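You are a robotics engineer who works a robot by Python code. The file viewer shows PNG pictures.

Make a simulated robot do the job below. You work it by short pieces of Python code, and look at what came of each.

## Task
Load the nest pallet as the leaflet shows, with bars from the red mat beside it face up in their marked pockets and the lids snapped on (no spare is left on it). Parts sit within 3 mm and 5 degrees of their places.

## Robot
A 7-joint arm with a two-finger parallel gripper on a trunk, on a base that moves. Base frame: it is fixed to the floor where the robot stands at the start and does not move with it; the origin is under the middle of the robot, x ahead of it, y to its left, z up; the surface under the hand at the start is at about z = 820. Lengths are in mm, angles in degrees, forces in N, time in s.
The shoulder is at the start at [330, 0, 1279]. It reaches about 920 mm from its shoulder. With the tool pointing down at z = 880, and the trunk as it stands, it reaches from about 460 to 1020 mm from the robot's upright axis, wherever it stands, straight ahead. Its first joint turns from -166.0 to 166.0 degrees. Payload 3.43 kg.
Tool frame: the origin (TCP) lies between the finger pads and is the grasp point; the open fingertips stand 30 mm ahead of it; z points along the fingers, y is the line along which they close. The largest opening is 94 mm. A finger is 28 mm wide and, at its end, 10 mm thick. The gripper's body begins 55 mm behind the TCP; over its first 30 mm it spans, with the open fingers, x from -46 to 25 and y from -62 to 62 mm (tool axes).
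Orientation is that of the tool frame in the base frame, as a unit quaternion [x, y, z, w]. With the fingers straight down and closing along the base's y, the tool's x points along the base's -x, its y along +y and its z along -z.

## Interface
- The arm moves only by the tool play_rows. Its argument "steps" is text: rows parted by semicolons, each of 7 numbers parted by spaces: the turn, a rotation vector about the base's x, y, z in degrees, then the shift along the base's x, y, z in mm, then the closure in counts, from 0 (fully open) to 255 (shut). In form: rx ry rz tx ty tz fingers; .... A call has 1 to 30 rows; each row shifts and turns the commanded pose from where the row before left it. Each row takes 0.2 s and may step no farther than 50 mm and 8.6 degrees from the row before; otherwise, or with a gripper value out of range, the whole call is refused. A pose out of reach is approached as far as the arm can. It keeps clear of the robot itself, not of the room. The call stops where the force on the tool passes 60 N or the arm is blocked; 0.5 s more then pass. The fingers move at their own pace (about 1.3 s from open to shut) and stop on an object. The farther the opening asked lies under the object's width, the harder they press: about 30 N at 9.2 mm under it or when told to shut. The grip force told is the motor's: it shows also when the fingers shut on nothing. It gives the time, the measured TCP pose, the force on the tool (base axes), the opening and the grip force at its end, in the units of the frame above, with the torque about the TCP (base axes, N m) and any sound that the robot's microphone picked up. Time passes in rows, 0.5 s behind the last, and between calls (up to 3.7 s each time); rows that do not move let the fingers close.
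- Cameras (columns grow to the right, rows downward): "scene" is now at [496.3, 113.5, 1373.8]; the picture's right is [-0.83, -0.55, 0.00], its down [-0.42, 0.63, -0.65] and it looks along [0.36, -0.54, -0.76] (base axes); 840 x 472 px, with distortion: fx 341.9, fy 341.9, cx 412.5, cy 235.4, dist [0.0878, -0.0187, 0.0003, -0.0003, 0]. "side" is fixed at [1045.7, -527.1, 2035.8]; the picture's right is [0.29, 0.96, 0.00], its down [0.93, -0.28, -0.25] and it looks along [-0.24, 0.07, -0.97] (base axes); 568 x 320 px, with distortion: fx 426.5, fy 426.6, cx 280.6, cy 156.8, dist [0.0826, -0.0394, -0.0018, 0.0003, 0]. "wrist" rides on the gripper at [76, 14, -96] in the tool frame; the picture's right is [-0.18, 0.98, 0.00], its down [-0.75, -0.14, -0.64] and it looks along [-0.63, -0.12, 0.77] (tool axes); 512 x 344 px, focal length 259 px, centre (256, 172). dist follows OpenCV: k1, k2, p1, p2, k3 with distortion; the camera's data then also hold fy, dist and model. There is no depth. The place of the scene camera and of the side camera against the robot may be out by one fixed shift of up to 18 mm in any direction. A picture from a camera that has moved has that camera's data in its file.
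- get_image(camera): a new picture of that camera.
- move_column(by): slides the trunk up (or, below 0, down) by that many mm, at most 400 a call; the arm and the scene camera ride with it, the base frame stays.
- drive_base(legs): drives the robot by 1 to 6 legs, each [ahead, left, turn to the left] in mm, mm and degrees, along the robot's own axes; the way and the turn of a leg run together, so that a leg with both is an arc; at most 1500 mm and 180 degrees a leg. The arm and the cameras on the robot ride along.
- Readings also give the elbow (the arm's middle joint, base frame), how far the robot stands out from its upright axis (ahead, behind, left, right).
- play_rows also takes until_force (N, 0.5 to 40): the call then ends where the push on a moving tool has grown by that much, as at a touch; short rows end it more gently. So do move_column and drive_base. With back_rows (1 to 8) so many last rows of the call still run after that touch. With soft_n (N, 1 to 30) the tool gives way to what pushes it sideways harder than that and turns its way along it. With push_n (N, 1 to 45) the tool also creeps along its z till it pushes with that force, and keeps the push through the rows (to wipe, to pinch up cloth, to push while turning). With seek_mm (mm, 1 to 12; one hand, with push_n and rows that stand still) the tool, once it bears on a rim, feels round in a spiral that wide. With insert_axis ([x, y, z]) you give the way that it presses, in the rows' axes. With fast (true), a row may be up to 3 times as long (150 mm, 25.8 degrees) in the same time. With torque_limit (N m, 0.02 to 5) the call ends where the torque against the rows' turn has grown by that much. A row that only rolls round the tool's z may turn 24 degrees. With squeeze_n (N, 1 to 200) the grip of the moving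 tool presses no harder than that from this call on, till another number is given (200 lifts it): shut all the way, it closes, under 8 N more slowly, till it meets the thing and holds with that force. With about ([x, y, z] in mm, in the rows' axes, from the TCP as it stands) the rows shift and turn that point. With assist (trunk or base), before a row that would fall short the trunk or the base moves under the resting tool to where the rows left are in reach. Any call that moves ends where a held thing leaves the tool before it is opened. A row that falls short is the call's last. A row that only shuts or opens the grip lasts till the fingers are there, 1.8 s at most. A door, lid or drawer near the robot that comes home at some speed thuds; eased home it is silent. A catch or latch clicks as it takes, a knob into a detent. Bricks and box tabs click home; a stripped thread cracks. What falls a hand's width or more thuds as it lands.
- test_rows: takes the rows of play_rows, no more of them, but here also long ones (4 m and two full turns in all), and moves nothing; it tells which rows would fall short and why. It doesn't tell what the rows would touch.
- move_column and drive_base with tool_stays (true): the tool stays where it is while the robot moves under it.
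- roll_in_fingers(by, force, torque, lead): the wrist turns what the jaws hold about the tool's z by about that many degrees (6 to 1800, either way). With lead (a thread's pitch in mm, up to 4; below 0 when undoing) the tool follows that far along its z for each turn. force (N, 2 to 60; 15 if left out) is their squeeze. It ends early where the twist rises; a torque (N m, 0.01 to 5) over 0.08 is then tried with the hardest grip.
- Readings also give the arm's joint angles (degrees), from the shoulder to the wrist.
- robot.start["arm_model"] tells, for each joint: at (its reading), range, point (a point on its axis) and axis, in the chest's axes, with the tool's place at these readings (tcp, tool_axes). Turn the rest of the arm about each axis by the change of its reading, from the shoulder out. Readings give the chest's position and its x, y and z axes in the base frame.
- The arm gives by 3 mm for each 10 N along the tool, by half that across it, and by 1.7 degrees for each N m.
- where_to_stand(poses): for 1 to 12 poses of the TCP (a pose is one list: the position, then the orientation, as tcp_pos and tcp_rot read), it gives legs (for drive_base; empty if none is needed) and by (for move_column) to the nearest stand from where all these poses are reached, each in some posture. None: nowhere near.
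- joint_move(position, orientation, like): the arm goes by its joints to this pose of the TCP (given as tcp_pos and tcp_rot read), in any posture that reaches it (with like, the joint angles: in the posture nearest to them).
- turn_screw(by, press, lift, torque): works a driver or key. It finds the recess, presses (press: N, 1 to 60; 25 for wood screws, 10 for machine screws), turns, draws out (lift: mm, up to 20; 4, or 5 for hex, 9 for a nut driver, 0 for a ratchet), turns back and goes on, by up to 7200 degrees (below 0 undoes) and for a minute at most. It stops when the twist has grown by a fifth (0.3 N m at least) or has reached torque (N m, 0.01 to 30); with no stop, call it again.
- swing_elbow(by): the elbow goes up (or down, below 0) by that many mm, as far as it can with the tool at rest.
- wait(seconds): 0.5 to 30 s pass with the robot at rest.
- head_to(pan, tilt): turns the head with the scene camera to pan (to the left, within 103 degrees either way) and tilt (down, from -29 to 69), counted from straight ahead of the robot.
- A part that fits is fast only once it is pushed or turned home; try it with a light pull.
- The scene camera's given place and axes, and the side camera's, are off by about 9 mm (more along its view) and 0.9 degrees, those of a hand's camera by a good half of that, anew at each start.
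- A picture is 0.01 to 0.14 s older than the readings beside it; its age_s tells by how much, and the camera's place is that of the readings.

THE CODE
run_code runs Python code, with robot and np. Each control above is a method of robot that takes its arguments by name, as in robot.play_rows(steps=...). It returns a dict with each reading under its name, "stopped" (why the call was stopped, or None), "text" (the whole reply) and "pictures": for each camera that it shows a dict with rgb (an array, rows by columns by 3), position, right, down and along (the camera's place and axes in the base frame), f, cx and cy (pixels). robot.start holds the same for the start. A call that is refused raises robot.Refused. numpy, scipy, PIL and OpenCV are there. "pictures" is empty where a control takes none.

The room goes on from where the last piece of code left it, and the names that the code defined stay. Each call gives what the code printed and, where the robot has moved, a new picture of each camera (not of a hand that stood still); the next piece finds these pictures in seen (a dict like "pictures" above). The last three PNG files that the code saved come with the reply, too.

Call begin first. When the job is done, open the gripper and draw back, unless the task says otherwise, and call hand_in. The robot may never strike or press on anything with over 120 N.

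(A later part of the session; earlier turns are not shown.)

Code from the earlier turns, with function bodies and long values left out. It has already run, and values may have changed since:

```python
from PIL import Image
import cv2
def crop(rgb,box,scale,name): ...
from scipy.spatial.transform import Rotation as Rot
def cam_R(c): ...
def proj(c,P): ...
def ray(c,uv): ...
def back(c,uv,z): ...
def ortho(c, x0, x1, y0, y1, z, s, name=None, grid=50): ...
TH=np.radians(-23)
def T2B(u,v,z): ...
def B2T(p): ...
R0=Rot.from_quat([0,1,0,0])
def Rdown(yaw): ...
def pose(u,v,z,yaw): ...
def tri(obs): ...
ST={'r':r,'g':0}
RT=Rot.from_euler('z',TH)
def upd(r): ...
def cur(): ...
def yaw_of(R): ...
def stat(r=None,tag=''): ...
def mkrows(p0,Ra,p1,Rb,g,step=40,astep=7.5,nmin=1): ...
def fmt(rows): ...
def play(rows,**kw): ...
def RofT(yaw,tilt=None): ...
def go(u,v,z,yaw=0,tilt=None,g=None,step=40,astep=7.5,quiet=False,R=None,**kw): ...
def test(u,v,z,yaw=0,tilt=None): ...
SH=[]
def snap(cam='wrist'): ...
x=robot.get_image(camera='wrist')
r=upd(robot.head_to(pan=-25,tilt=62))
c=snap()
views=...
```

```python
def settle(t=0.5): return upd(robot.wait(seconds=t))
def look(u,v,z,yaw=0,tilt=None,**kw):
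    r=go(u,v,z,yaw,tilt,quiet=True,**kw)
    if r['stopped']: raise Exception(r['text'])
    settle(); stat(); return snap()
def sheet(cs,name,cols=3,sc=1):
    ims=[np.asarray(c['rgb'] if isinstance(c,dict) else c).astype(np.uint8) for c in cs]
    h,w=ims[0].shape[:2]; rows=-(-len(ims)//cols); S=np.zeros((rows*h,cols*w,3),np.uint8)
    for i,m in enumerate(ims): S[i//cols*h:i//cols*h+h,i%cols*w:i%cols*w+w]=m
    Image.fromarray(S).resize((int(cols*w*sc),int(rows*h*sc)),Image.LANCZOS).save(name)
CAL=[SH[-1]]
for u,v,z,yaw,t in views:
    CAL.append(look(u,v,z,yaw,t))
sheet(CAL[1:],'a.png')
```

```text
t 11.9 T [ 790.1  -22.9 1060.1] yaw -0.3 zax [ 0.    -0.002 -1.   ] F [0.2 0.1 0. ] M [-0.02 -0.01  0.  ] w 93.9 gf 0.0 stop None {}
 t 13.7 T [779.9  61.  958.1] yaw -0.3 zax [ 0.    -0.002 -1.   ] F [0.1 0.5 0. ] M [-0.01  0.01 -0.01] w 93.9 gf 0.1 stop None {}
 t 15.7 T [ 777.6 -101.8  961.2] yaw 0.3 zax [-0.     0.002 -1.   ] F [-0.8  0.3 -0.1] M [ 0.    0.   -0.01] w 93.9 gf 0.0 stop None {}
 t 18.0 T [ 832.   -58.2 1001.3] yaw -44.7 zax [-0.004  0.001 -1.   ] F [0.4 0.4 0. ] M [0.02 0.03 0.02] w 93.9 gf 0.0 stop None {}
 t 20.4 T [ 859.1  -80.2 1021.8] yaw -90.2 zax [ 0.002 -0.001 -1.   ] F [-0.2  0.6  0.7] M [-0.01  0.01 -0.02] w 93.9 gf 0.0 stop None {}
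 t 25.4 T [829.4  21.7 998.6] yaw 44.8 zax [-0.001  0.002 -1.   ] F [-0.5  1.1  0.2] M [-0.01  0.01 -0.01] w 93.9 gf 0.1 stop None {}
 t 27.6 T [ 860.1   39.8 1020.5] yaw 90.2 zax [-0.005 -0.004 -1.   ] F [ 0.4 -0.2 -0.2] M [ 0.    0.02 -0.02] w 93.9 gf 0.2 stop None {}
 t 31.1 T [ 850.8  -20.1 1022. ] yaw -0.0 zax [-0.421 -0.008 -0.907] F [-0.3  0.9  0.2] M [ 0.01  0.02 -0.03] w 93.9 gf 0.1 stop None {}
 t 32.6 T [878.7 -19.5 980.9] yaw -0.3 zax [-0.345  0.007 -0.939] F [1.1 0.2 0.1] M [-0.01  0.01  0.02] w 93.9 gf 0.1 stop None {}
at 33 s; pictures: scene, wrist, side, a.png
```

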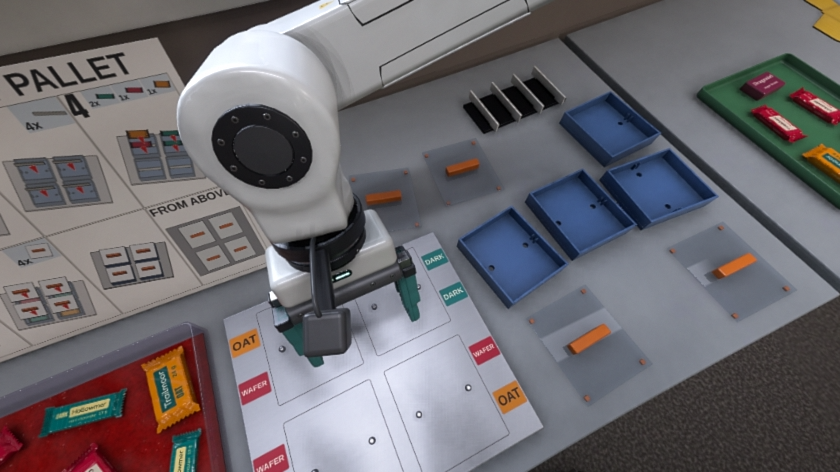

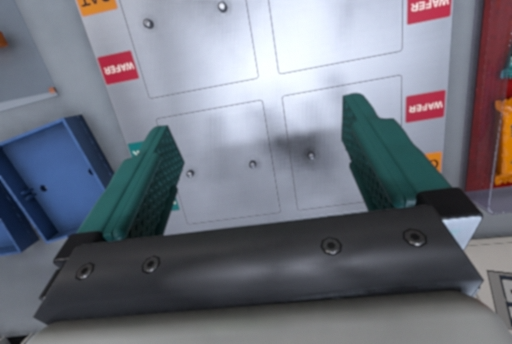

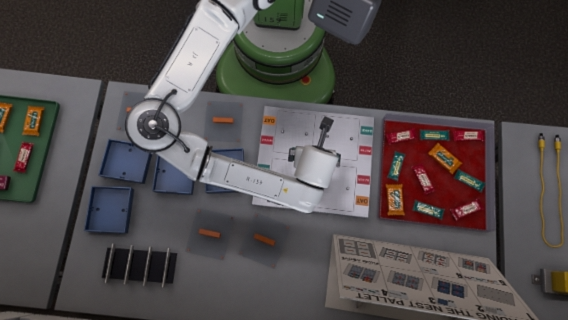

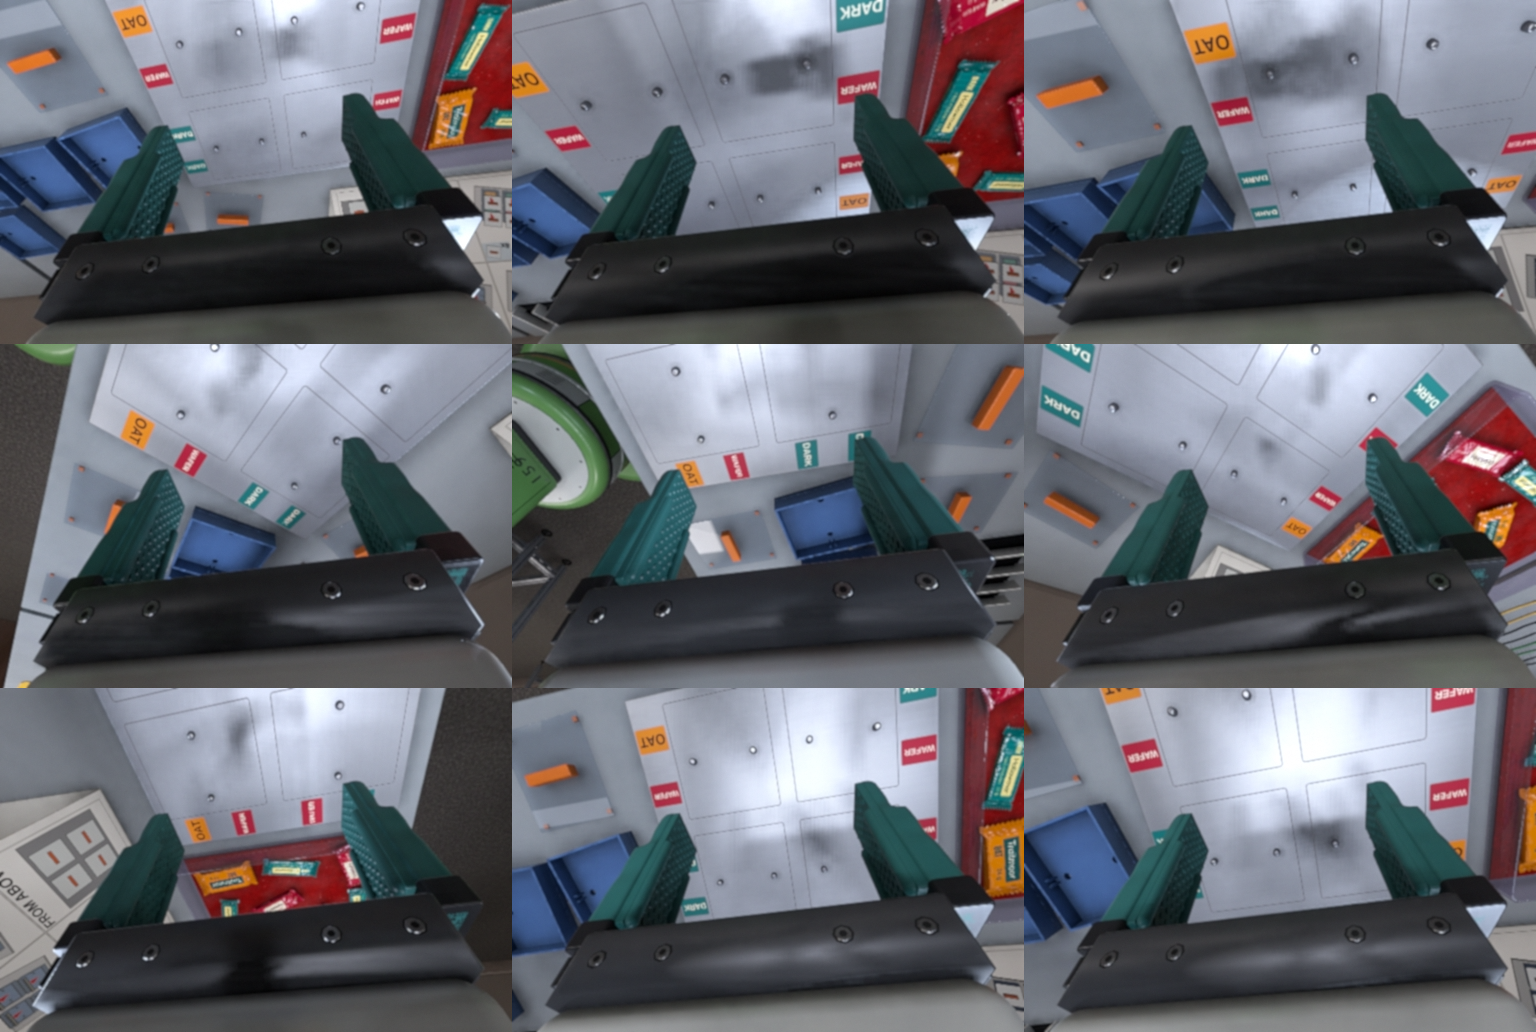

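```python
from scipy.optimize import least_squares
from scipy import ndimage as ndi
def orthoT(c,u0,u1,v0,v1,z,s,name=None,grid=20,marks=None):
    us=u1-(np.arange(int((u1-u0)*s))+0.0)/s; vs=v1-(np.arange(int((v1-v0)*s))+0.0)/s
    U,V=np.meshgrid(us,vs,indexing='ij')
    Pb=np.moveaxis(T2B(U,V,np.full_like(U,z)),0,-1)
    uv=proj(c,Pb).astype(np.float32)
    im=cv2.remap(np.ascontiguousarray(c['rgb']).astype(np.uint8),uv[...,0],uv[...,1],cv2.INTER_CUBIC)
    raw=im.copy()
    if grid:
        for x in np.arange(np.ceil(u0/grid)*grid,u1,grid):
            r=int(round((u1-x)*s)); cv2.putText(im,str(int(x)),(2,r+4),0,0.4,(255,255,0),1)
            for y in np.arange(np.ceil(v0/grid)*grid,v1,grid):
                cv2.drawMarker(im,(int(round((v1-y)*s)),r),(255,255,0),cv2.MARKER_CROSS,5,1)
        for y in np.arange(np.ceil(v0/grid)*grid,v1,grid):
            q=int(round((v1-y)*s)); cv2.putText(im,str(int(y)),(q-14,12),0,0.4,(255,255,0),1)
    if marks is not None:
        for m in marks: cv2.drawMarker(im,(int(round((v1-m[1])*s)),int(round((u1-m[0])*s))),(0,255,0),cv2.MARKER_CROSS,11,1)
    if name: Image.fromarray(im).save(name)
    return im
# rough pallet height by triangulating the near OAT label
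X,e=tri([(CAL[0],(103,34)),(CAL[1],(133,22)),(CAL[3],(187,44)),(CAL[4],(137,86)),(CAL[8],(140,52))]); print(B2T(X).round(1),e)
zp=X[2]
ims=[orthoT(c,680,1020,-210,180,zp,1.3,grid=50) for c in CAL[:9]]
sheet(ims,'a.png')
```

```text
[ 744.1 -151.9  833.4] [array([ 0.7, -0.4]), array([0.3, 0.5]), array([ 0.4, -0.8]), array([-0.7,  0.6]), array([-0.3,  0.4])]
at 33 s; pictures: a.png
```

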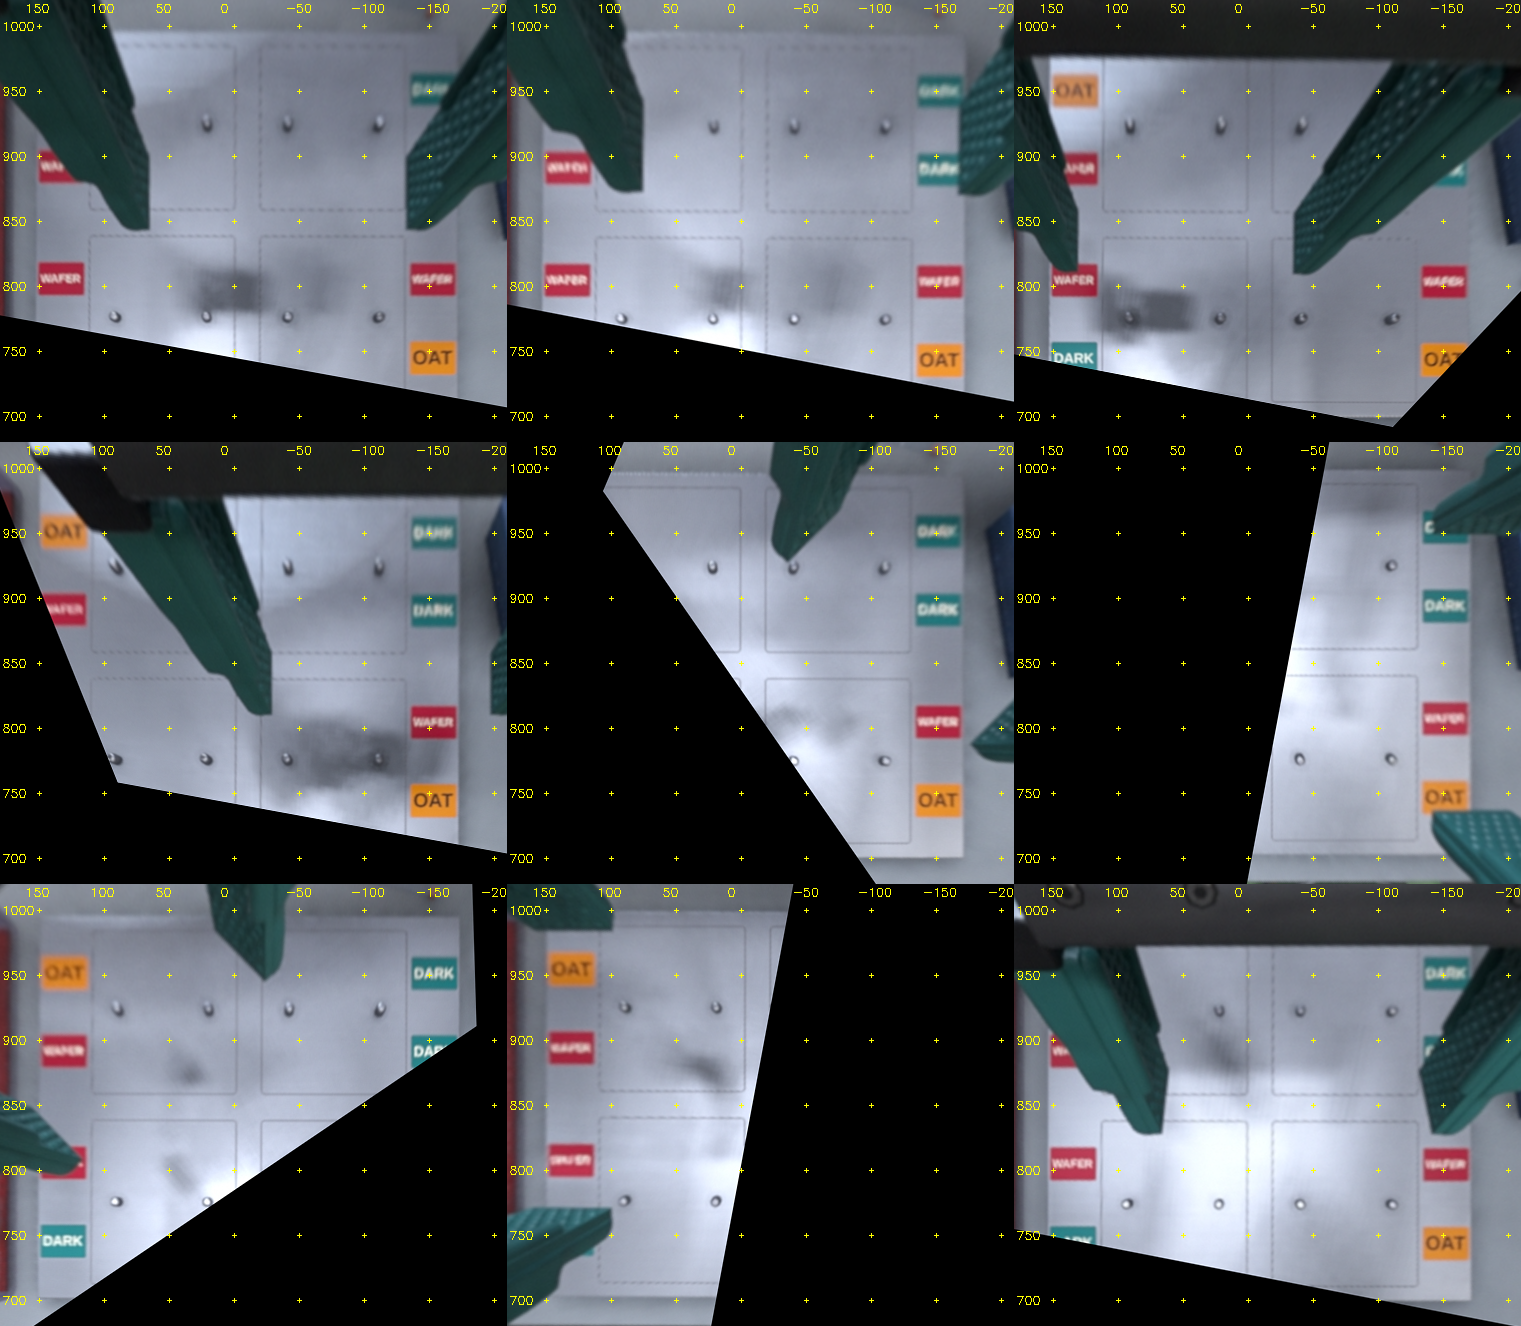

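```python
LAB=[(u,v) for v in (133,-152) for u in (744,805,891,951)]
# static mask of gripper in wrist picture (open)
gm=np.zeros((344,512),np.uint8)
cv2.fillPoly(gm,[np.array([(0,344),(30,310),(65,230),(115,160),(150,125),(168,121),(188,160),(172,228),(362,205),(338,140),(340,92),(362,90),(380,113),(398,116),(450,184),(466,186),(486,215),(490,290),(512,320),(512,344)])],1)
def sample(c,Pb,img=None):
    uv=proj(c,Pb).astype(np.float32); sh=uv.shape[:-1]; uv=uv.reshape(-1,2)
    img=np.asarray(c['rgb'],np.float32) if img is None else img
    if img.ndim==2: return ndi.map_coordinates(img,[uv[:,1],uv[:,0]],order=1,cval=np.nan).reshape(sh)
    return np.stack([ndi.map_coordinates(img[...,k],[uv[:,1],uv[:,0]],order=1,cval=np.nan) for k in range(3)],-1).reshape(sh+(3,))
def TB(U,V,Z):
    U,V,Z=np.broadcast_arrays(U,V,Z); return np.moveaxis(T2B(U.astype(float),V.astype(float),Z.astype(float)),0,-1)
def labcen(c,u,v,z):
    d=np.arange(-26,26.01,0.25); U,V=np.meshgrid(u+d,v+d,indexing='ij'); Pb=TB(U,V,z)
    m=sample(c,Pb,gm.astype(np.float32)); inner=(abs(U-u)<17)&(abs(V-v)<22)
    if np.any(np.isnan(m[inner])) or np.any(m[inner]>0): return None
    im=sample(c,Pb); 
    bg=np.nanmedian(im[(abs(U-u)>16)&(abs(U-u)<22)&(abs(V-v)<15)],0)
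    ring=inner&(abs(abs(U-u)-8.5)<1)&(abs(V-v)<12); fg=np.nanmedian(im[ring],0)
    a=((im-bg)@(fg-bg))/((fg-bg)@(fg-bg))
    def edges(p):
        p=np.nan_to_num(p); i=np.where(p>0.5)[0]; i0,i1=i[0],i[-1]
        return np.interp(0.5,[p[i0-1],p[i0]],[d[i0-1],d[i0]]),np.interp(0.5,[p[i1+1],p[i1]],[d[i1+1],d[i1]])
    pu=np.nanmean(a[:,abs(d)<12],1); pu[abs(d)>18]=0; e1=edges(pu); uc=np.mean(e1)
    pv=np.nanmean(a[(abs(abs(d-uc)-8.7)<1),:],0); pv[abs(d)>23]=0; e2=edges(pv)
    return u+uc,v+np.mean(e2),e1[1]-e1[0],e2[1]-e2[0]
OBS=[]
for i,c in enumerate(CAL):
    for j,(u,v) in enumerate(LAB):
        q=labcen(c,u,v,zp)
        if q is not None and 21<q[2]<27 and 32<q[3]<37: OBS.append((i,j,proj(c,T2B(q[0],q[1],zp)))); print(i,j,np.round(q,1))
def corr(c,x):
    d=dict(c); R=cam_R(c); 
    d['position']=np.asarray(c['position'])+x[:3]@R
    Rn=Rot.from_rotvec(x[3:6],degrees=True).as_matrix().T@R
    d['right'],d['down'],d['along']=Rn; return d
def res(x,noise=True):
    cx=x[:6]; z=x[6]; L=x[7:23].reshape(8,2); nz=x[23:].reshape(-1,6)
    cs=[corr(c,cx+nz[i]) for i,c in enumerate(CAL)]
    e=[(proj(cs[i],T2B(L[j,0],L[j,1],z))-uv)/0.25 for i,j,uv in OBS]
    return np.r_[np.concatenate(e),cx[:3]/4,cx[3:]/0.6,(nz[:,:3]/0.4).ravel(),(nz[:,3:]/0.08).ravel()]
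x0=np.r_[np.zeros(6),zp,np.ravel(LAB),np.zeros(6*len(CAL))]
sol=least_squares(res,x0); x=sol.x
sd=np.sqrt(np.diag(np.linalg.inv(sol.jac.T@sol.jac)))
print(x[:7].round(2),sd[:7].round(2)); print(x[7:23].reshape(8,2).round(1)); print(x[23:].reshape(-1,6).round(2)); print(np.sqrt(np.mean(sol.fun[:2*len(OBS)]**2))*0.25, sol.cost*2,len(OBS))
```

```text
0 1 [806.  133.3  24.9  34.9]
0 4 [ 744.9 -152.7   25.2   34.8]
0 5 [ 805.4 -152.7   24.8   34.5]
1 1 [804.8 134.   24.9  35. ]
code11:24: RuntimeWarning: Mean of empty slice
  pu=np.nanmean(a[:,abs(d)<12],1); pu[abs(d)>18]=0; e1=edges(pu); uc=np.mean(e1)
1 4 [ 743.1 -152.6   25.1   34.7]
1 5 [ 803.7 -152.8   24.7   34.8]
2 5 [ 803.5 -150.4   24.6   34.2]
3 4 [ 744.6 -153.1   25.4   35.2]
3 5 [ 804.4 -153.2   25.    34.7]
4 4 [ 744.6 -151.6   25.1   34.7]
4 6 [ 891.1 -152.    24.7   34.8]
5 5 [ 807.5 -151.8   25.    35.2]
6 0 [745.6 131.8  25.   34.2]
6 2 [891.7 131.1  24.4  34.2]
6 3 [952.  130.6  24.8  34.5]
7 1 [807.8 131.1  25.1  34.8]
7 2 [894.3 131.   25.7  35.6]
7 3 [954.7 130.8  26.2  36.2]
8 4 [ 743.8 -152.1   25.1   35.2]
8 5 [ 804.5 -152.3   24.8   34.9]
9 5 [ 805.7 -153.2   25.1   34.7]
Traceback (most recent call last):
  File "code11", line 44, in <module>
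    sd=np.sqrt(np.diag(np.linalg.inv(sol.jac.T@sol.jac)))
                       ~~~~~~~~~~~~~^^^^^^^^^^^^^^^^^^^
numpy.linalg.LinAlgError: Singular matrix
at 33 s; pictures: none, as the robot has not moved
```

```python
sd=np.sqrt(np.diag(np.linalg.pinv(sol.jac.T@sol.jac)))
print(x[:7].round(2),sd[:7].round(2)); print(x[7:23].reshape(8,2).round(1)); print(x[23:].reshape(-1,6).round(2)); print(np.sqrt(np.mean(sol.fun[:2*len(OBS)]**2))*0.25, sol.cost*2,len(OBS))
for c in CAL:
    R=Rot.from_quat(c['rot']).as_matrix()
    print(((c['position']-c['tcp'])@R).round(2),(cam_R(c)@R).round(3).ravel())
```

```text
code12:2: RuntimeWarning: invalid value encountered in sqrt
  sd=np.sqrt(np.diag(np.linalg.pinv(sol.jac.T@sol.jac)))
[-2.0000e-02 -1.3800e+00 -1.8000e+00 -6.5000e-01 -0.0000e+00  3.0000e-02
  8.3166e+02] [1.49 1.6  1.47 0.25 0.26 0.2  1.32]
[[ 746.2  134.5]
 [ 807.3  134.8]
 [ 894.9  134.6]
 [ 956.5  134.4]
 [ 745.1 -154.2]
 [ 806.3 -154.6]
 [ 893.8 -155.2]
 [3755.1 6851.9]]
[[-0.04 -0.33 -0.2   0.08 -0.02  0.04]
 [-0.03 -0.01  0.21 -0.02 -0.   -0.02]
 [ 0.05  0.23  0.07 -0.04  0.02 -0.03]
 [-0.14 -0.07 -0.16  0.01 -0.03 -0.  ]
 [ 0.2   0.06  0.11 -0.02  0.05  0.01]
 [-0.05 -0.09 -0.02  0.02 -0.01  0.  ]
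 [ 0.06  0.15  0.02 -0.03  0.02  0.  ]
 [ 0.07  0.01 -0.02 -0.    0.01  0.01]
 [-0.18  0.12 -0.03 -0.02 -0.04 -0.03]
 [ 0.07 -0.08  0.    0.01  0.01  0.01]]
0.05926640937463482 10.21939411909959 21
[ 76.09  12.86 -96.94] [-0.183  0.983  0.001 -0.754 -0.14  -0.642 -0.631 -0.118  0.767]
[ 76.37  13.37 -97.66] [-0.183  0.983 -0.003 -0.754 -0.142 -0.641 -0.631 -0.115  0.768]
[ 77.52  12.01 -96.56] [-0.183  0.983 -0.002 -0.754 -0.142 -0.642 -0.631 -0.116  0.767]
[ 76.54  14.33 -97.14] [-0.184  0.983  0.003 -0.754 -0.139 -0.642 -0.63  -0.121  0.767]
[ 76.79  14.13 -96.88] [-0.182  0.983  0.    -0.754 -0.14  -0.642 -0.631 -0.117  0.767]
[ 76.97  15.59 -95.76] [-0.181  0.984  0.002 -0.755 -0.138 -0.641 -0.63  -0.117  0.767]
[ 76.21  13.65 -96.8 ] [-0.186  0.983  0.002 -0.754 -0.141 -0.641 -0.629 -0.12   0.768]
[ 78.89  13.75 -98.03] [-0.185  0.983  0.002 -0.753 -0.141 -0.643 -0.632 -0.121  0.766]
[ 76.92  14.58 -96.39] [-0.183  0.983 -0.003 -0.753 -0.142 -0.642 -0.632 -0.115  0.767]
[ 75.33  13.26 -96.25] [-0.182  0.983  0.001 -0.754 -0.139 -0.642 -0.631 -0.117  0.767]
at 33 s; pictures: none, as the robot has not moved
```

```python
def mount_fit(cs):
    Ms=[Rot.from_quat(c['rot']).inv()*Rot.from_matrix(cam_R(c).T) for c in cs]
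    Rm=Rot.concatenate(Ms).mean()
    offs=[(Rot.from_matrix(cam_R(c).T)*Rm.inv()).inv().apply(c['position']-c['tcp']) for c in cs]
    return Rm,np.mean(offs,0),np.std(offs,0)
RM,OM,sdv=mount_fit(CAL); print(OM,sdv)
def toolpose(c):
    c=c.get('raw',c)
    R=Rot.from_matrix(cam_R(c).T)*RM.inv(); return np.asarray(c['position'])-R.apply(OM),R
def pstr(p,R): return 'T %s yaw %.2f zax %s'%(B2T(p).round(2),yaw_of(R),(RT.inv()*R).apply([0,0,1]).round(4))
for c in CAL: print(pstr(*toolpose(c)))
CMD={}
CMD['p'],CMD['R']=toolpose(CAL[-1])
def cur(): return CMD['p'].copy(),CMD['R']
def sync():
    c=robot.get_image(camera='wrist')['pictures']['wrist']; CMD['p'],CMD['R']=toolpose(c)
def play(rows,**kw):
    for i in range(0,len(rows),30):
        ch=np.round(np.array(rows[i:i+30],float),3)
        r=upd(robot.play_rows(steps=fmt(ch),**kw))
        if r['stopped'] or any(k in kw for k in('push_n','soft_n','about')):
            sync()
            if r['stopped']: break
        else:
            for q in ch: CMD['p']=CMD['p']+q[3:6]; CMD['R']=Rot.from_rotvec(q[:3],degrees=True)*CMD['R']
    ST['g']=rows[-1][6]
    return r
def look(u,v,z,yaw=0,tilt=None,**kw):
    r=go(u,v,z,yaw,tilt,quiet=True,**kw)
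    if r['stopped']: raise Exception(r['text'])
    settle(); c=snap(); print(pstr(*toolpose(c)),'| read',B2T(c['tcp']).round(1)); return c
views=[(860,100,930,0,None),(860,-130,930,0,None),(900,-20,1100,0,[0,25,0]),(780,-130,920,0,None),(780,-130,940,-90,None),(900,-110,940,-90,[15,0,0]),(800,90,960,90,None),(880,60,980,60,[-20,0,0]),(880,-130,960,-180+30,None)]
for u,v,z,yaw,t in views[:8]:
    CAL.append(look(u,v,z,yaw,t))
sheet(CAL[10:],'a.png')
```

```text
[ 76.76267799  13.7525633  -96.84195214] [0.86755398 0.94670906 0.65012952]
T [ 791.27  -17.98 1000.3 ] yaw 0.26 zax [ 0.0018 -0.     -1.    ]
T [ 790.41  -22.99 1060.83] yaw -0.30 zax [-1.0e-04  1.1e-03 -1.0e+00]
T [779.17  59.45 957.83] yaw -0.31 zax [ 1.e-03  2.e-04 -1.e+00]
T [ 777.75 -101.55  961.51] yaw 0.20 zax [-7.e-04 -8.e-04 -1.e+00]
T [ 832.3   -57.83 1001.36] yaw -44.68 zax [-3.6e-03  7.0e-04 -1.0e+00]
T [ 861.05  -79.93 1020.67] yaw -90.01 zax [ 5.e-04 -2.e-04 -1.e+00]
T [829.92  21.66 998.47] yaw 44.65 zax [-1.2e-03 -1.0e-04 -1.0e+00]
T [ 860.48   37.81 1021.81] yaw 90.03 zax [-0.003  -0.0027 -1.    ]
T [ 850.57  -18.94 1021.64] yaw 0.01 zax [-0.4199 -0.0054 -0.9076]
T [879.84 -19.96 979.85] yaw -0.17 zax [-0.345   0.0065 -0.9386]
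T [858.74  98.3  927.78] yaw 0.18 zax [ 2.9e-03  1.0e-04 -1.0e+00] | read [857.1  98.1 927.6]
T [ 859.02 -131.92  927.39] yaw 0.12 zax [ 3.2e-03  7.0e-04 -1.0e+00] | read [ 859.  -131.2  926.5]
T [ 900.11  -20.14 1099.8 ] yaw 0.20 zax [-0.4198 -0.0027 -0.9076] | read [ 901.1  -20.  1098.4]
T [ 780.35 -128.35  917.85] yaw 0.11 zax [ 0.0046 -0.0028 -1.    ] | read [ 779.3 -127.5  917.4]
T [ 781.01 -131.89  938.93] yaw -90.00 zax [-0.0059 -0.0012 -1.    ] | read [ 780.1 -131.1  938.9]
T [ 900.22 -108.63  937.87] yaw -89.84 zax [-0.0047  0.2524 -0.9676] | read [ 901.  -108.9  939.9]
T [808.13  73.38 955.55] yaw 103.87 zax [ 0.0306  0.0127 -0.9994] | read [809.8  74.7 955.6]
T [810.27  74.23 955.45] yaw 103.39 zax [ 0.0283  0.0125 -0.9995] | read [809.9  73.8 955.1]
at 52 s; pictures: scene, wrist, side, a.png
```

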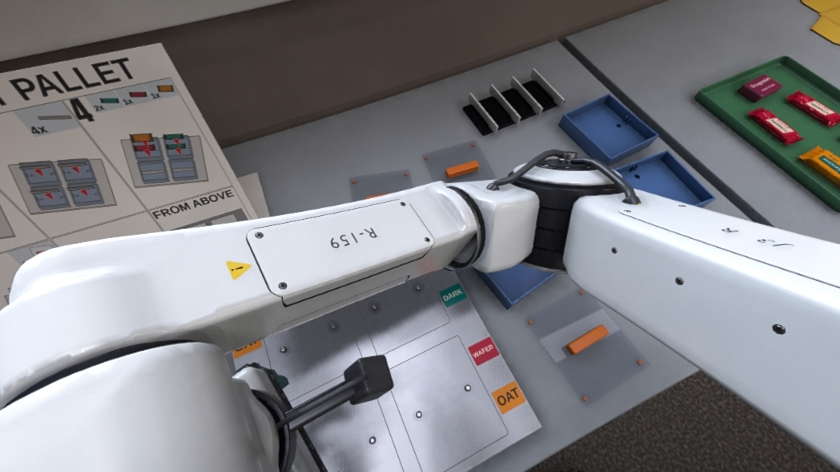

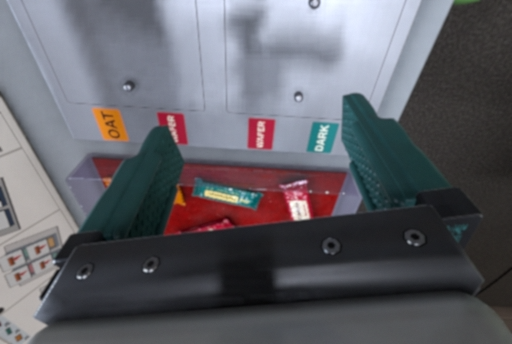

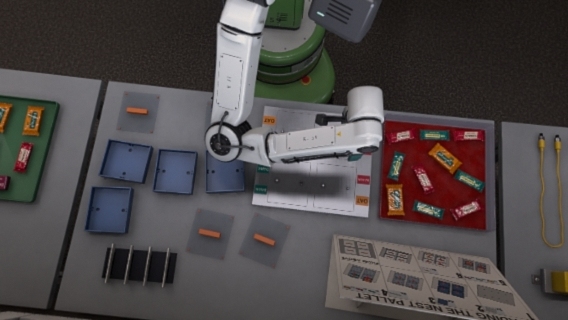

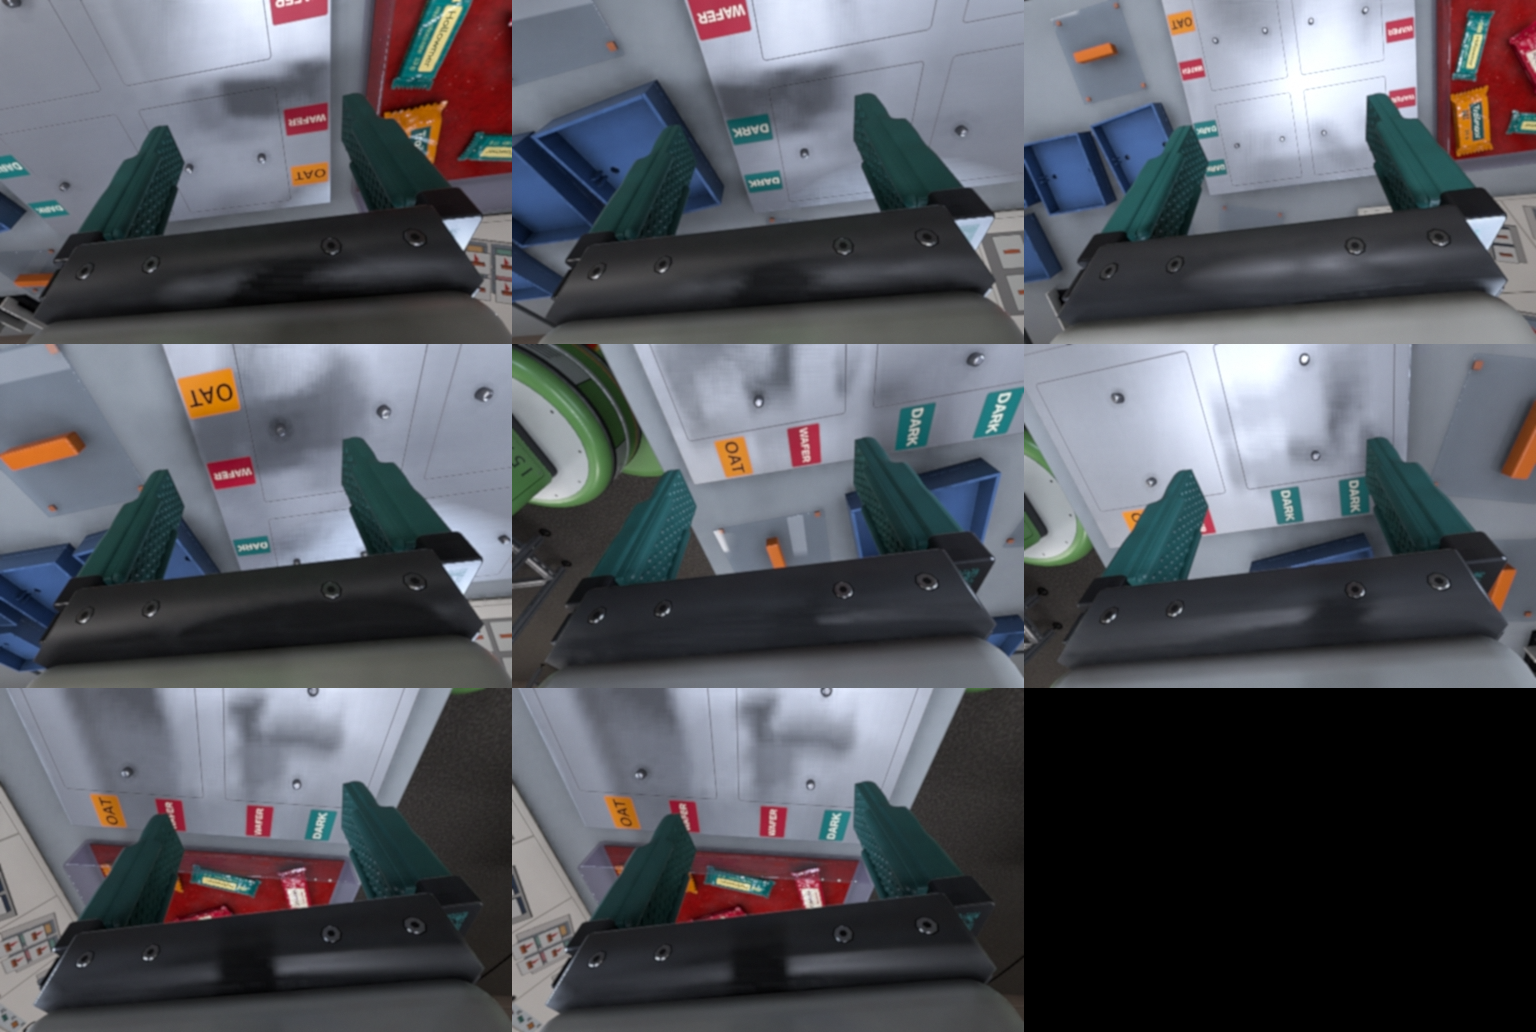

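```python
print(ST['r']['text'])
sync(); print(pstr(*cur()))
p0,Ra=cur()
print(robot.test_rows(steps=fmt(mkrows(p0,Ra,p0+[0,0,60],Ra,0)))['text'])
r=play(mkrows(p0,Ra,p0+[0,0,60],Ra,0)); print(r['text']); print(r.keys())
```

```text
time_s: 52.4
tcp_pos: [774.4, -248.5, 955.1]
tcp_rot: [-0.645, 0.764, -0.01, 0.012]
wrist_force: [-0.4, 0.0, 0.5]
mean force: [0.07, -0.03, 0.08]
wrist_torque: [0.0, 0.0, -0.02]
gripper_width: 93.9
grasp_force: 0.0
joint angles: [15.4, 49.4, -83.1, 122.3, -125.6, 114.6, 172.6]
elbow: [714.6, -553.6, 1040.9]
trunk travel left (down, up): [-474.0, 136.0]
robot x, y, heading: [162.9, -279.0, -22.7]
stands out: [698.0, 450.0, 346.0, 344.0]
chest position: [469.0, -406.4, 1278.7]
chest axes: [[0.9223, -0.3865, -0.0002], [0.3865, 0.9223, -0.0001], [0.0002, 0.0, 1.0]]
head pan, tilt: [-25.0, 62.1]
T [810.27  74.23 955.45] yaw 103.39 zax [ 0.0283  0.0125 -0.9995]
would fall short: row 1, 2 (row 1: joint 6, 7 at its end (1 is at the shoulder); short by 27.0 mm and 0.0 degrees; another posture of the arm reaches the last pose; with assist the robot looks for a place from which the rows are in reach)
time_s: 53.0
tcp_pos: [774.9, -248.8, 957.6]
tcp_rot: [-0.645, 0.764, -0.01, 0.012]
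wrist_force: [0.8, -0.3, -0.8]
wrist_torque: [0.02, 0.02, -0.03]
gripper_width: 93.9
grasp_force: 0.0
joint angles: [15.3, 49.6, -82.7, 122.4, -125.2, 114.9, 172.7]
elbow: [717.8, -549.1, 1041.8]
out of reach, approached as far as the arm can: row 1 (row 1: joint 6, 7 at its end (1 is at the shoulder); short by 28.0 mm and 0.0 degrees)
joints allow a turn about the tool's z of: [0.0, -360.0]
trunk travel left (down, up): [-474.0, 136.0]
robot x, y, heading: [162.9, -279.0, -22.7]
stands out: [699.0, 450.0, 346.0, 344.0]
chest position: [469.0, -406.4, 1278.7]
chest axes: [[0.9223, -0.3865, -0.0002], [0.3865, 0.9223, -0.0001], [0.0002, 0.0, 1.0]]
head pan, tilt: [-25.0, 62.1]
dict_keys(['stopped', 'text', 'time_s', 'tcp_pos', 'tcp_rot', 'wrist_force', 'wrist_torque', 'gripper_width', 'grasp_force', 'joint angles', 'elbow', 'out of reach, approached as far as the arm can', "joints allow a turn about the tool's z of", 'trunk travel left (down, up)', 'robot x, y, heading', 'stands out', 'chest position', 'chest axes', 'head pan, tilt', 'pictures'])
at 53 s; pictures: scene, wrist, side
```

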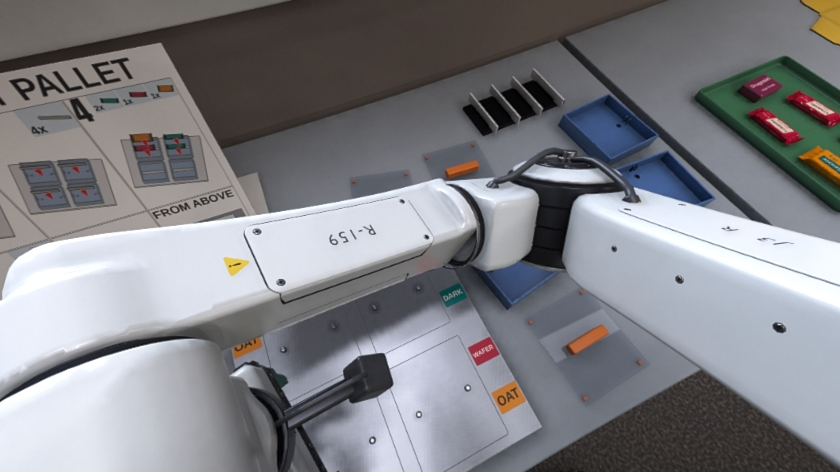

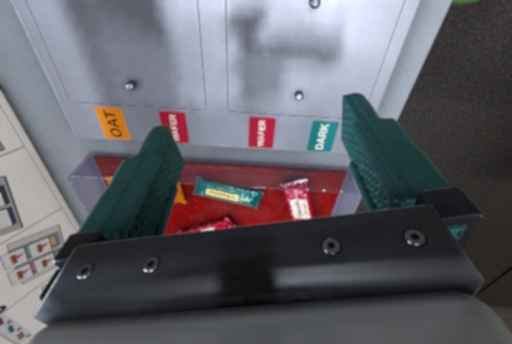

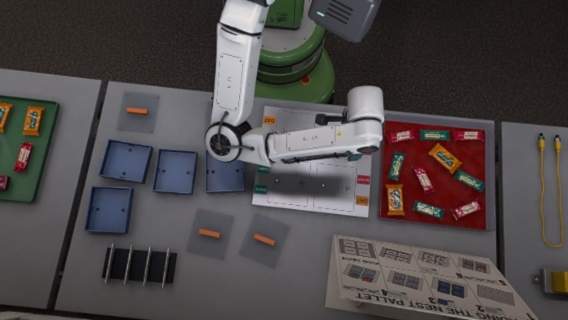

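```python
class Short(Exception): pass
def play(rows,check=True,**kw):
    for i in range(0,len(rows),30):
        ch=np.round(np.array(rows[i:i+30],float),3)
        if check and np.abs(ch[:,:6]).sum()>0:
            t=robot.test_rows(steps=fmt(ch))['text']
            if 'every row is in reach' not in t: raise Short(t)
        r=upd(robot.play_rows(steps=fmt(ch),**kw))
        ST['g']=int(ch[-1][6])
        short=[k for k in r if 'out of reach' in k]
        if short: sync(); raise Short(r['text'])
        if r['stopped'] or any(k in kw for k in('push_n','soft_n','about')):
            sync()
            if r['stopped']: break
        else:
            for q in ch: CMD['p']=CMD['p']+q[3:6]; CMD['R']=Rot.from_rotvec(q[:3],degrees=True)*CMD['R']
    return r
sync()
r=play([[0,0,7.5,0,0,0,0]]*4); print(r['joint angles'],r['elbow'])
r=upd(robot.swing_elbow(by=200)); print(r['text'])
```

```text
[15.1, 60.9, -90.7, 121.5, -117.3, 103.1, 149.4] [747.3, -573.7, 1099.5]
time_s: 56.1
tcp_pos: [776.2, -249.1, 958.1]
tcp_rot: [0.822, -0.569, 0.008, -0.015]
wrist_force: [0.0, -0.1, 0.1]
wrist_torque: [0.01, 0.0, 0.01]
gripper_width: 93.9
grasp_force: 0.0
joint angles: [4.9, 95.6, -114.1, 120.3, -99.4, 65.6, 163.1]
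elbow: [811.6, -549.3, 1302.5]
trunk travel left (down, up): [-474.0, 136.0]
robot x, y, heading: [162.9, -279.0, -22.7]
stands out: [771.0, 450.0, 346.0, 344.0]
chest position: [469.1, -406.4, 1279.0]
chest axes: [[0.9223, -0.3865, -0.0002], [0.3865, 0.9223, -0.0001], [0.0002, 0.0, 1.0]]
head pan, tilt: [-25.0, 62.1]
at 56 s; pictures: scene, wrist, side
```

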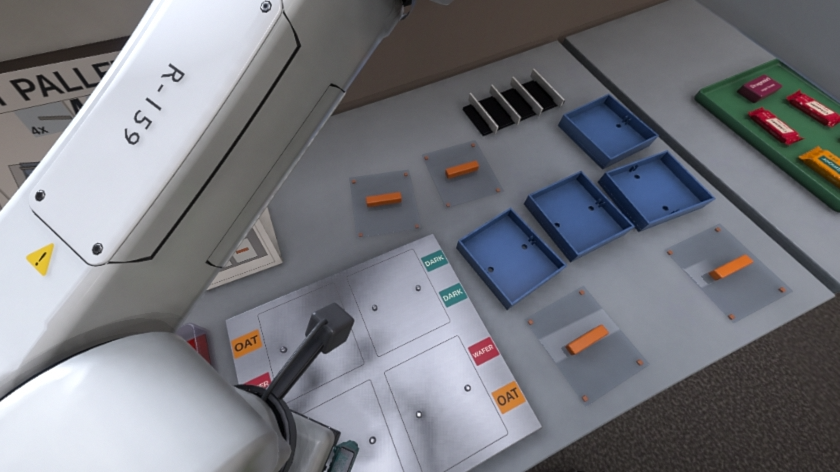

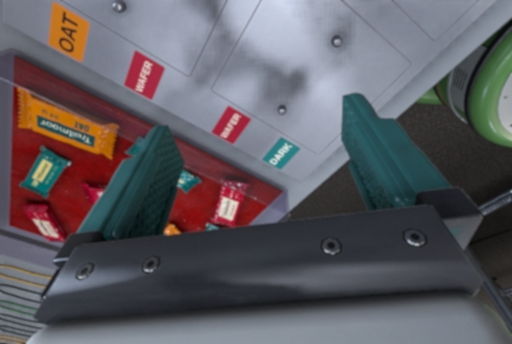

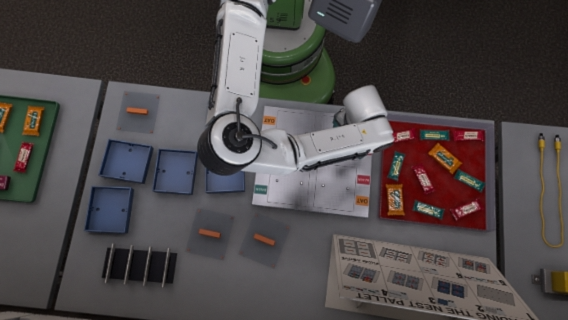

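```python
sync()
def split(R,ref):
    Q=RT.inv()*R*R0.inv(); z=Q.apply([0,0,1]); ax=np.cross([0,0,1],z); s_=np.linalg.norm(ax)
    t=ax/s_*np.degrees(np.arctan2(s_,z[2])) if s_>1e-9 else np.zeros(3)
    y=(Rot.from_rotvec(t,degrees=True).inv()*Q).as_rotvec(degrees=True)[2]
    y=y+360*np.round((ref-y)/360); return y,t
def path(u,v,z,yaw,tilt,g,step,astep,start=None):
    p0,Ra=start or cur()
    y0,t0=split(Ra,-(ST['r']['joint angles'][6]+70) if start is None else yaw)
    t1=np.zeros(3) if tilt is None else np.asarray(tilt,float); p1=T2B(u,v,z)
    n=int(max(1,np.ceil(np.linalg.norm(p1-p0)/step),np.ceil(np.hypot(yaw-y0,np.linalg.norm(t1-t0))/astep)))
    rows=[];Rp=Ra
    for i in range(1,n+1):
        a=i/n; Rn=RofT(y0+(yaw-y0)*a,t0+(t1-t0)*a)
        rows.append(list((Rn*Rp.inv()).as_rotvec(degrees=True))+list((p1-p0)/n)+[g]); Rp=Rn
    return rows
def go(u,v,z,yaw=0,tilt=None,g=None,step=40,astep=7.5,quiet=False,**kw):
    g=ST['g'] if g is None else g
    r=play(path(u,v,z,yaw,tilt,g,step,astep),**kw)
    if not quiet or r['stopped']: stat(r)
    return r
def test(u,v,z,yaw=0,tilt=None):
    print(robot.test_rows(steps=fmt(path(u,v,z,yaw,tilt,ST['g'],40,7.5)[:30]))['text'])
print(split(cur()[1],-(ST['r']['joint angles'][6]+70)))
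go(810,30,1000,-150); print(ST['r']['joint angles'],ST['r']['elbow'])
go(810,0,1000,0); print(ST['r']['joint angles'],ST['r']['elbow'])
CAL.append(look(800,90,950,45))
CAL.append(look(880,60,980,30,[-15,0,0]))
print(ST['r']['joint angles'],ST['r']['elbow'])
```

```text
(np.float64(-226.43937711115294), array([ 1.42863193, -1.10588938,  0.        ]))
 t 58.7 T [811.4  31.5 998.3] yaw -149.8 zax [ 0.  0. -1.] F [-0.3  0.7 -0.1] M [-0.   -0.02 -0.07] w 93.9 gf 0.1 stop None {}
[10.8, 104.0, -114.0, 126.8, -92.7, 62.6, 83.7] [791.3, -578.9, 1355.7]
 t 63.3 T [808.8   1.6 998.3] yaw 0.4 zax [ 0.001  0.004 -1.   ] F [-1.   0.1 -0.2] M [ 0.01 -0.01  0.01] w 93.9 gf 0.0 stop None {}
[13.9, 108.7, -117.0, 131.0, -92.9, 57.6, -66.6] [774.2, -592.7, 1384.3]
T [800.7   90.72 949.45] yaw 45.22 zax [ 0.0014  0.     -1.    ] | read [800.2  90.9 949.1]
T [878.06  61.97 979.16] yaw 29.11 zax [ 0.0018 -0.2569 -0.9664] | read [877.9  61.6 979. ]
[-0.6, 104.9, -121.8, 105.9, -79.8, 70.6, -111.1] [817.8, -515.9, 1354.6]
at 67 s; pictures: scene, wrist, side
```

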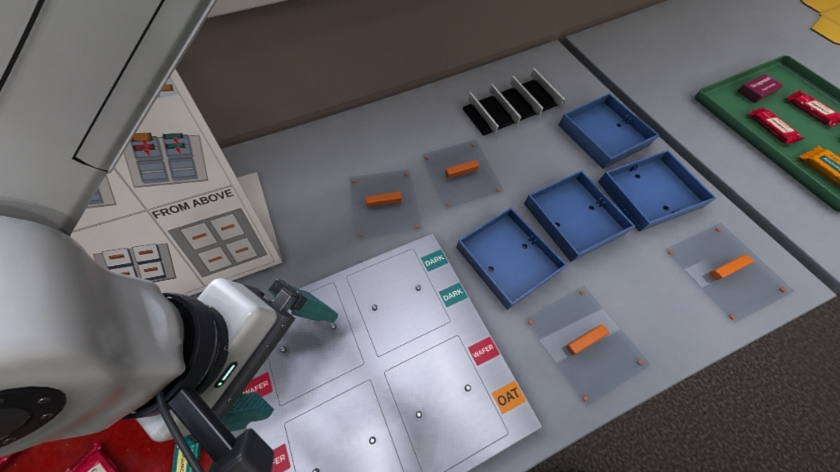

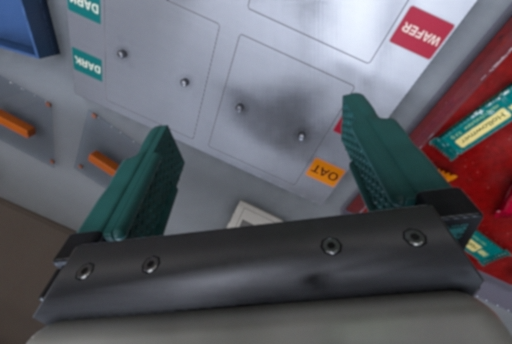

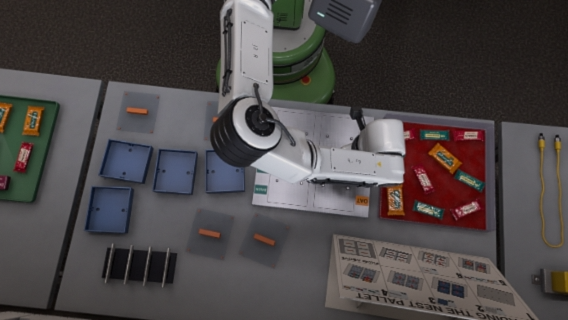

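```python
import warnings; warnings.filterwarnings('ignore')
RM,OM,sdv=mount_fit(CAL); print(OM,sdv)
CX=x[:6].copy(); zp=x[6]
LAB=[(u,v) for v in (134.6,-154.6) for u in (745.6,806.8,894.4,956)]
for it in range(2):
    OBS=[]
    for i,c0 in enumerate(CAL):
        c=corr(c0,CX)
        for j,(u,v) in enumerate(LAB):
            try: q=labcen(c,u,v,zp)
            except Exception: q=None
            if q is not None and 23.5<q[2]<27 and 33.5<q[3]<37: OBS.append((i,j,proj(c,T2B(q[0],q[1],zp))))
    def res(x):
        cx=x[:6]; z=x[6]; L=x[7:23].reshape(8,2); nz=x[23:].reshape(-1,6)
        cs=[corr(c,cx+nz[i]) for i,c in enumerate(CAL)]
        e=[(proj(cs[i],T2B(L[j,0],L[j,1],z))-uv)/0.15 for i,j,uv in OBS]
        return np.r_[np.concatenate(e),cx[:3]/4,cx[3:]/0.6,(nz[:,:3]/0.15).ravel(),(nz[:,3:]/0.02).ravel(),(L-LAB).ravel()/50]
    x0=np.r_[CX,zp,np.ravel(LAB),np.zeros(6*len(CAL))]
    sol=least_squares(res,x0); x=sol.x; CX=x[:6].copy(); zp=x[6]; LAB=x[7:23].reshape(8,2)
    sd=np.sqrt(np.diag(np.linalg.inv(sol.jac.T@sol.jac)))
    print(x[:7].round(2),sd[:7].round(2)); print(LAB.round(2).T); print(np.sqrt(np.mean(sol.fun[:2*len(OBS)]**2))*0.15, sol.cost*2,len(OBS))
```

```text
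[ 76.65088289  13.7766316  -96.90855653] [0.87301572 0.88432592 0.71837158]
[-2.5000e-01 -1.5400e+00 -1.8000e+00 -7.2000e-01  1.4000e-01 -1.1000e-01
  8.3243e+02] [0.25 0.48 0.41 0.06 0.05 0.05 0.43]
[[ 745.84  806.71  894.03  955.59  745.82  806.81  893.91  955.8 ]
 [ 133.61  134.26  134.27  134.25 -154.02 -154.23 -154.7  -154.11]]
0.1482268711391673 182.87249916750602 34
[-2.5000e-01 -1.5400e+00 -1.7900e+00 -7.2000e-01  1.4000e-01 -1.1000e-01
  8.3243e+02] [0.25 0.48 0.41 0.06 0.05 0.05 0.43]
[[ 745.85  806.71  894.03  955.59  745.82  806.81  893.9   955.79]
 [ 133.61  134.26  134.27  134.24 -154.02 -154.23 -154.65 -154.11]]
0.14815515161326565 182.49294305992558 34
at 67 s; pictures: none, as the robot has not moved
```

```python
def cc(c0):
    c=corr(c0,CX); c['raw']=c0; return c
_snap=snap
def snap(cam='wrist'):
    c=_snap(cam); return cc(c) if cam=='wrist' else c
C=[cc(c) for c in CAL]
ims=[orthoT(C[i],755,800,-130,-20,zp,6,grid=10) for i in (0,3,4,13,14,8)]
sheet(ims,'a.png',cols=2)
go(860,-100,1000,0)
A1=look(900,-270,990,0,[0,15,0])
A2=look(920,-420,1000,0,[0,15,0])
A3=look(900,-290,930,0,[0,10,0])
A4=look(910,-330,950,-90,None)
sheet([A1,A2,A3,A4],'b.png',cols=2,sc=1.5)
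print(ST['r']['joint angles'],ST['r']['elbow'])
```

```text
t 68.5 T [ 858.8 -101.   997.9] yaw 0.4 zax [-0.001  0.004 -1.   ] F [ 0.2 -0.2 -0.3] M [-0.01 -0.01 -0.03] w 93.9 gf 0.1 stop None {}
T [ 898.87 -270.5   987.72] yaw -0.05 zax [-0.2585  0.004  -0.966 ] | read [ 898.8 -270.5  987.5]
T [ 921.39 -420.2   998.58] yaw 0.07 zax [-0.261   0.0047 -0.9653] | read [ 921.4 -419.8  999.5]
T [ 899.12 -291.48  928.3 ] yaw -0.02 zax [-0.1754  0.0036 -0.9845] | read [ 900.2 -289.9  927.5]
T [ 909.99 -328.62  949.93] yaw -89.92 zax [ 7.0e-04 -4.5e-03 -1.0e+00] | read [ 910.1 -328.   948.7]
[73.4, 102.4, -121.6, 118.3, -93.9, 56.5, -47.3] [460.3, -774.0, 1336.7]
at 78 s; pictures: scene, wrist, side, a.png, b.png
```

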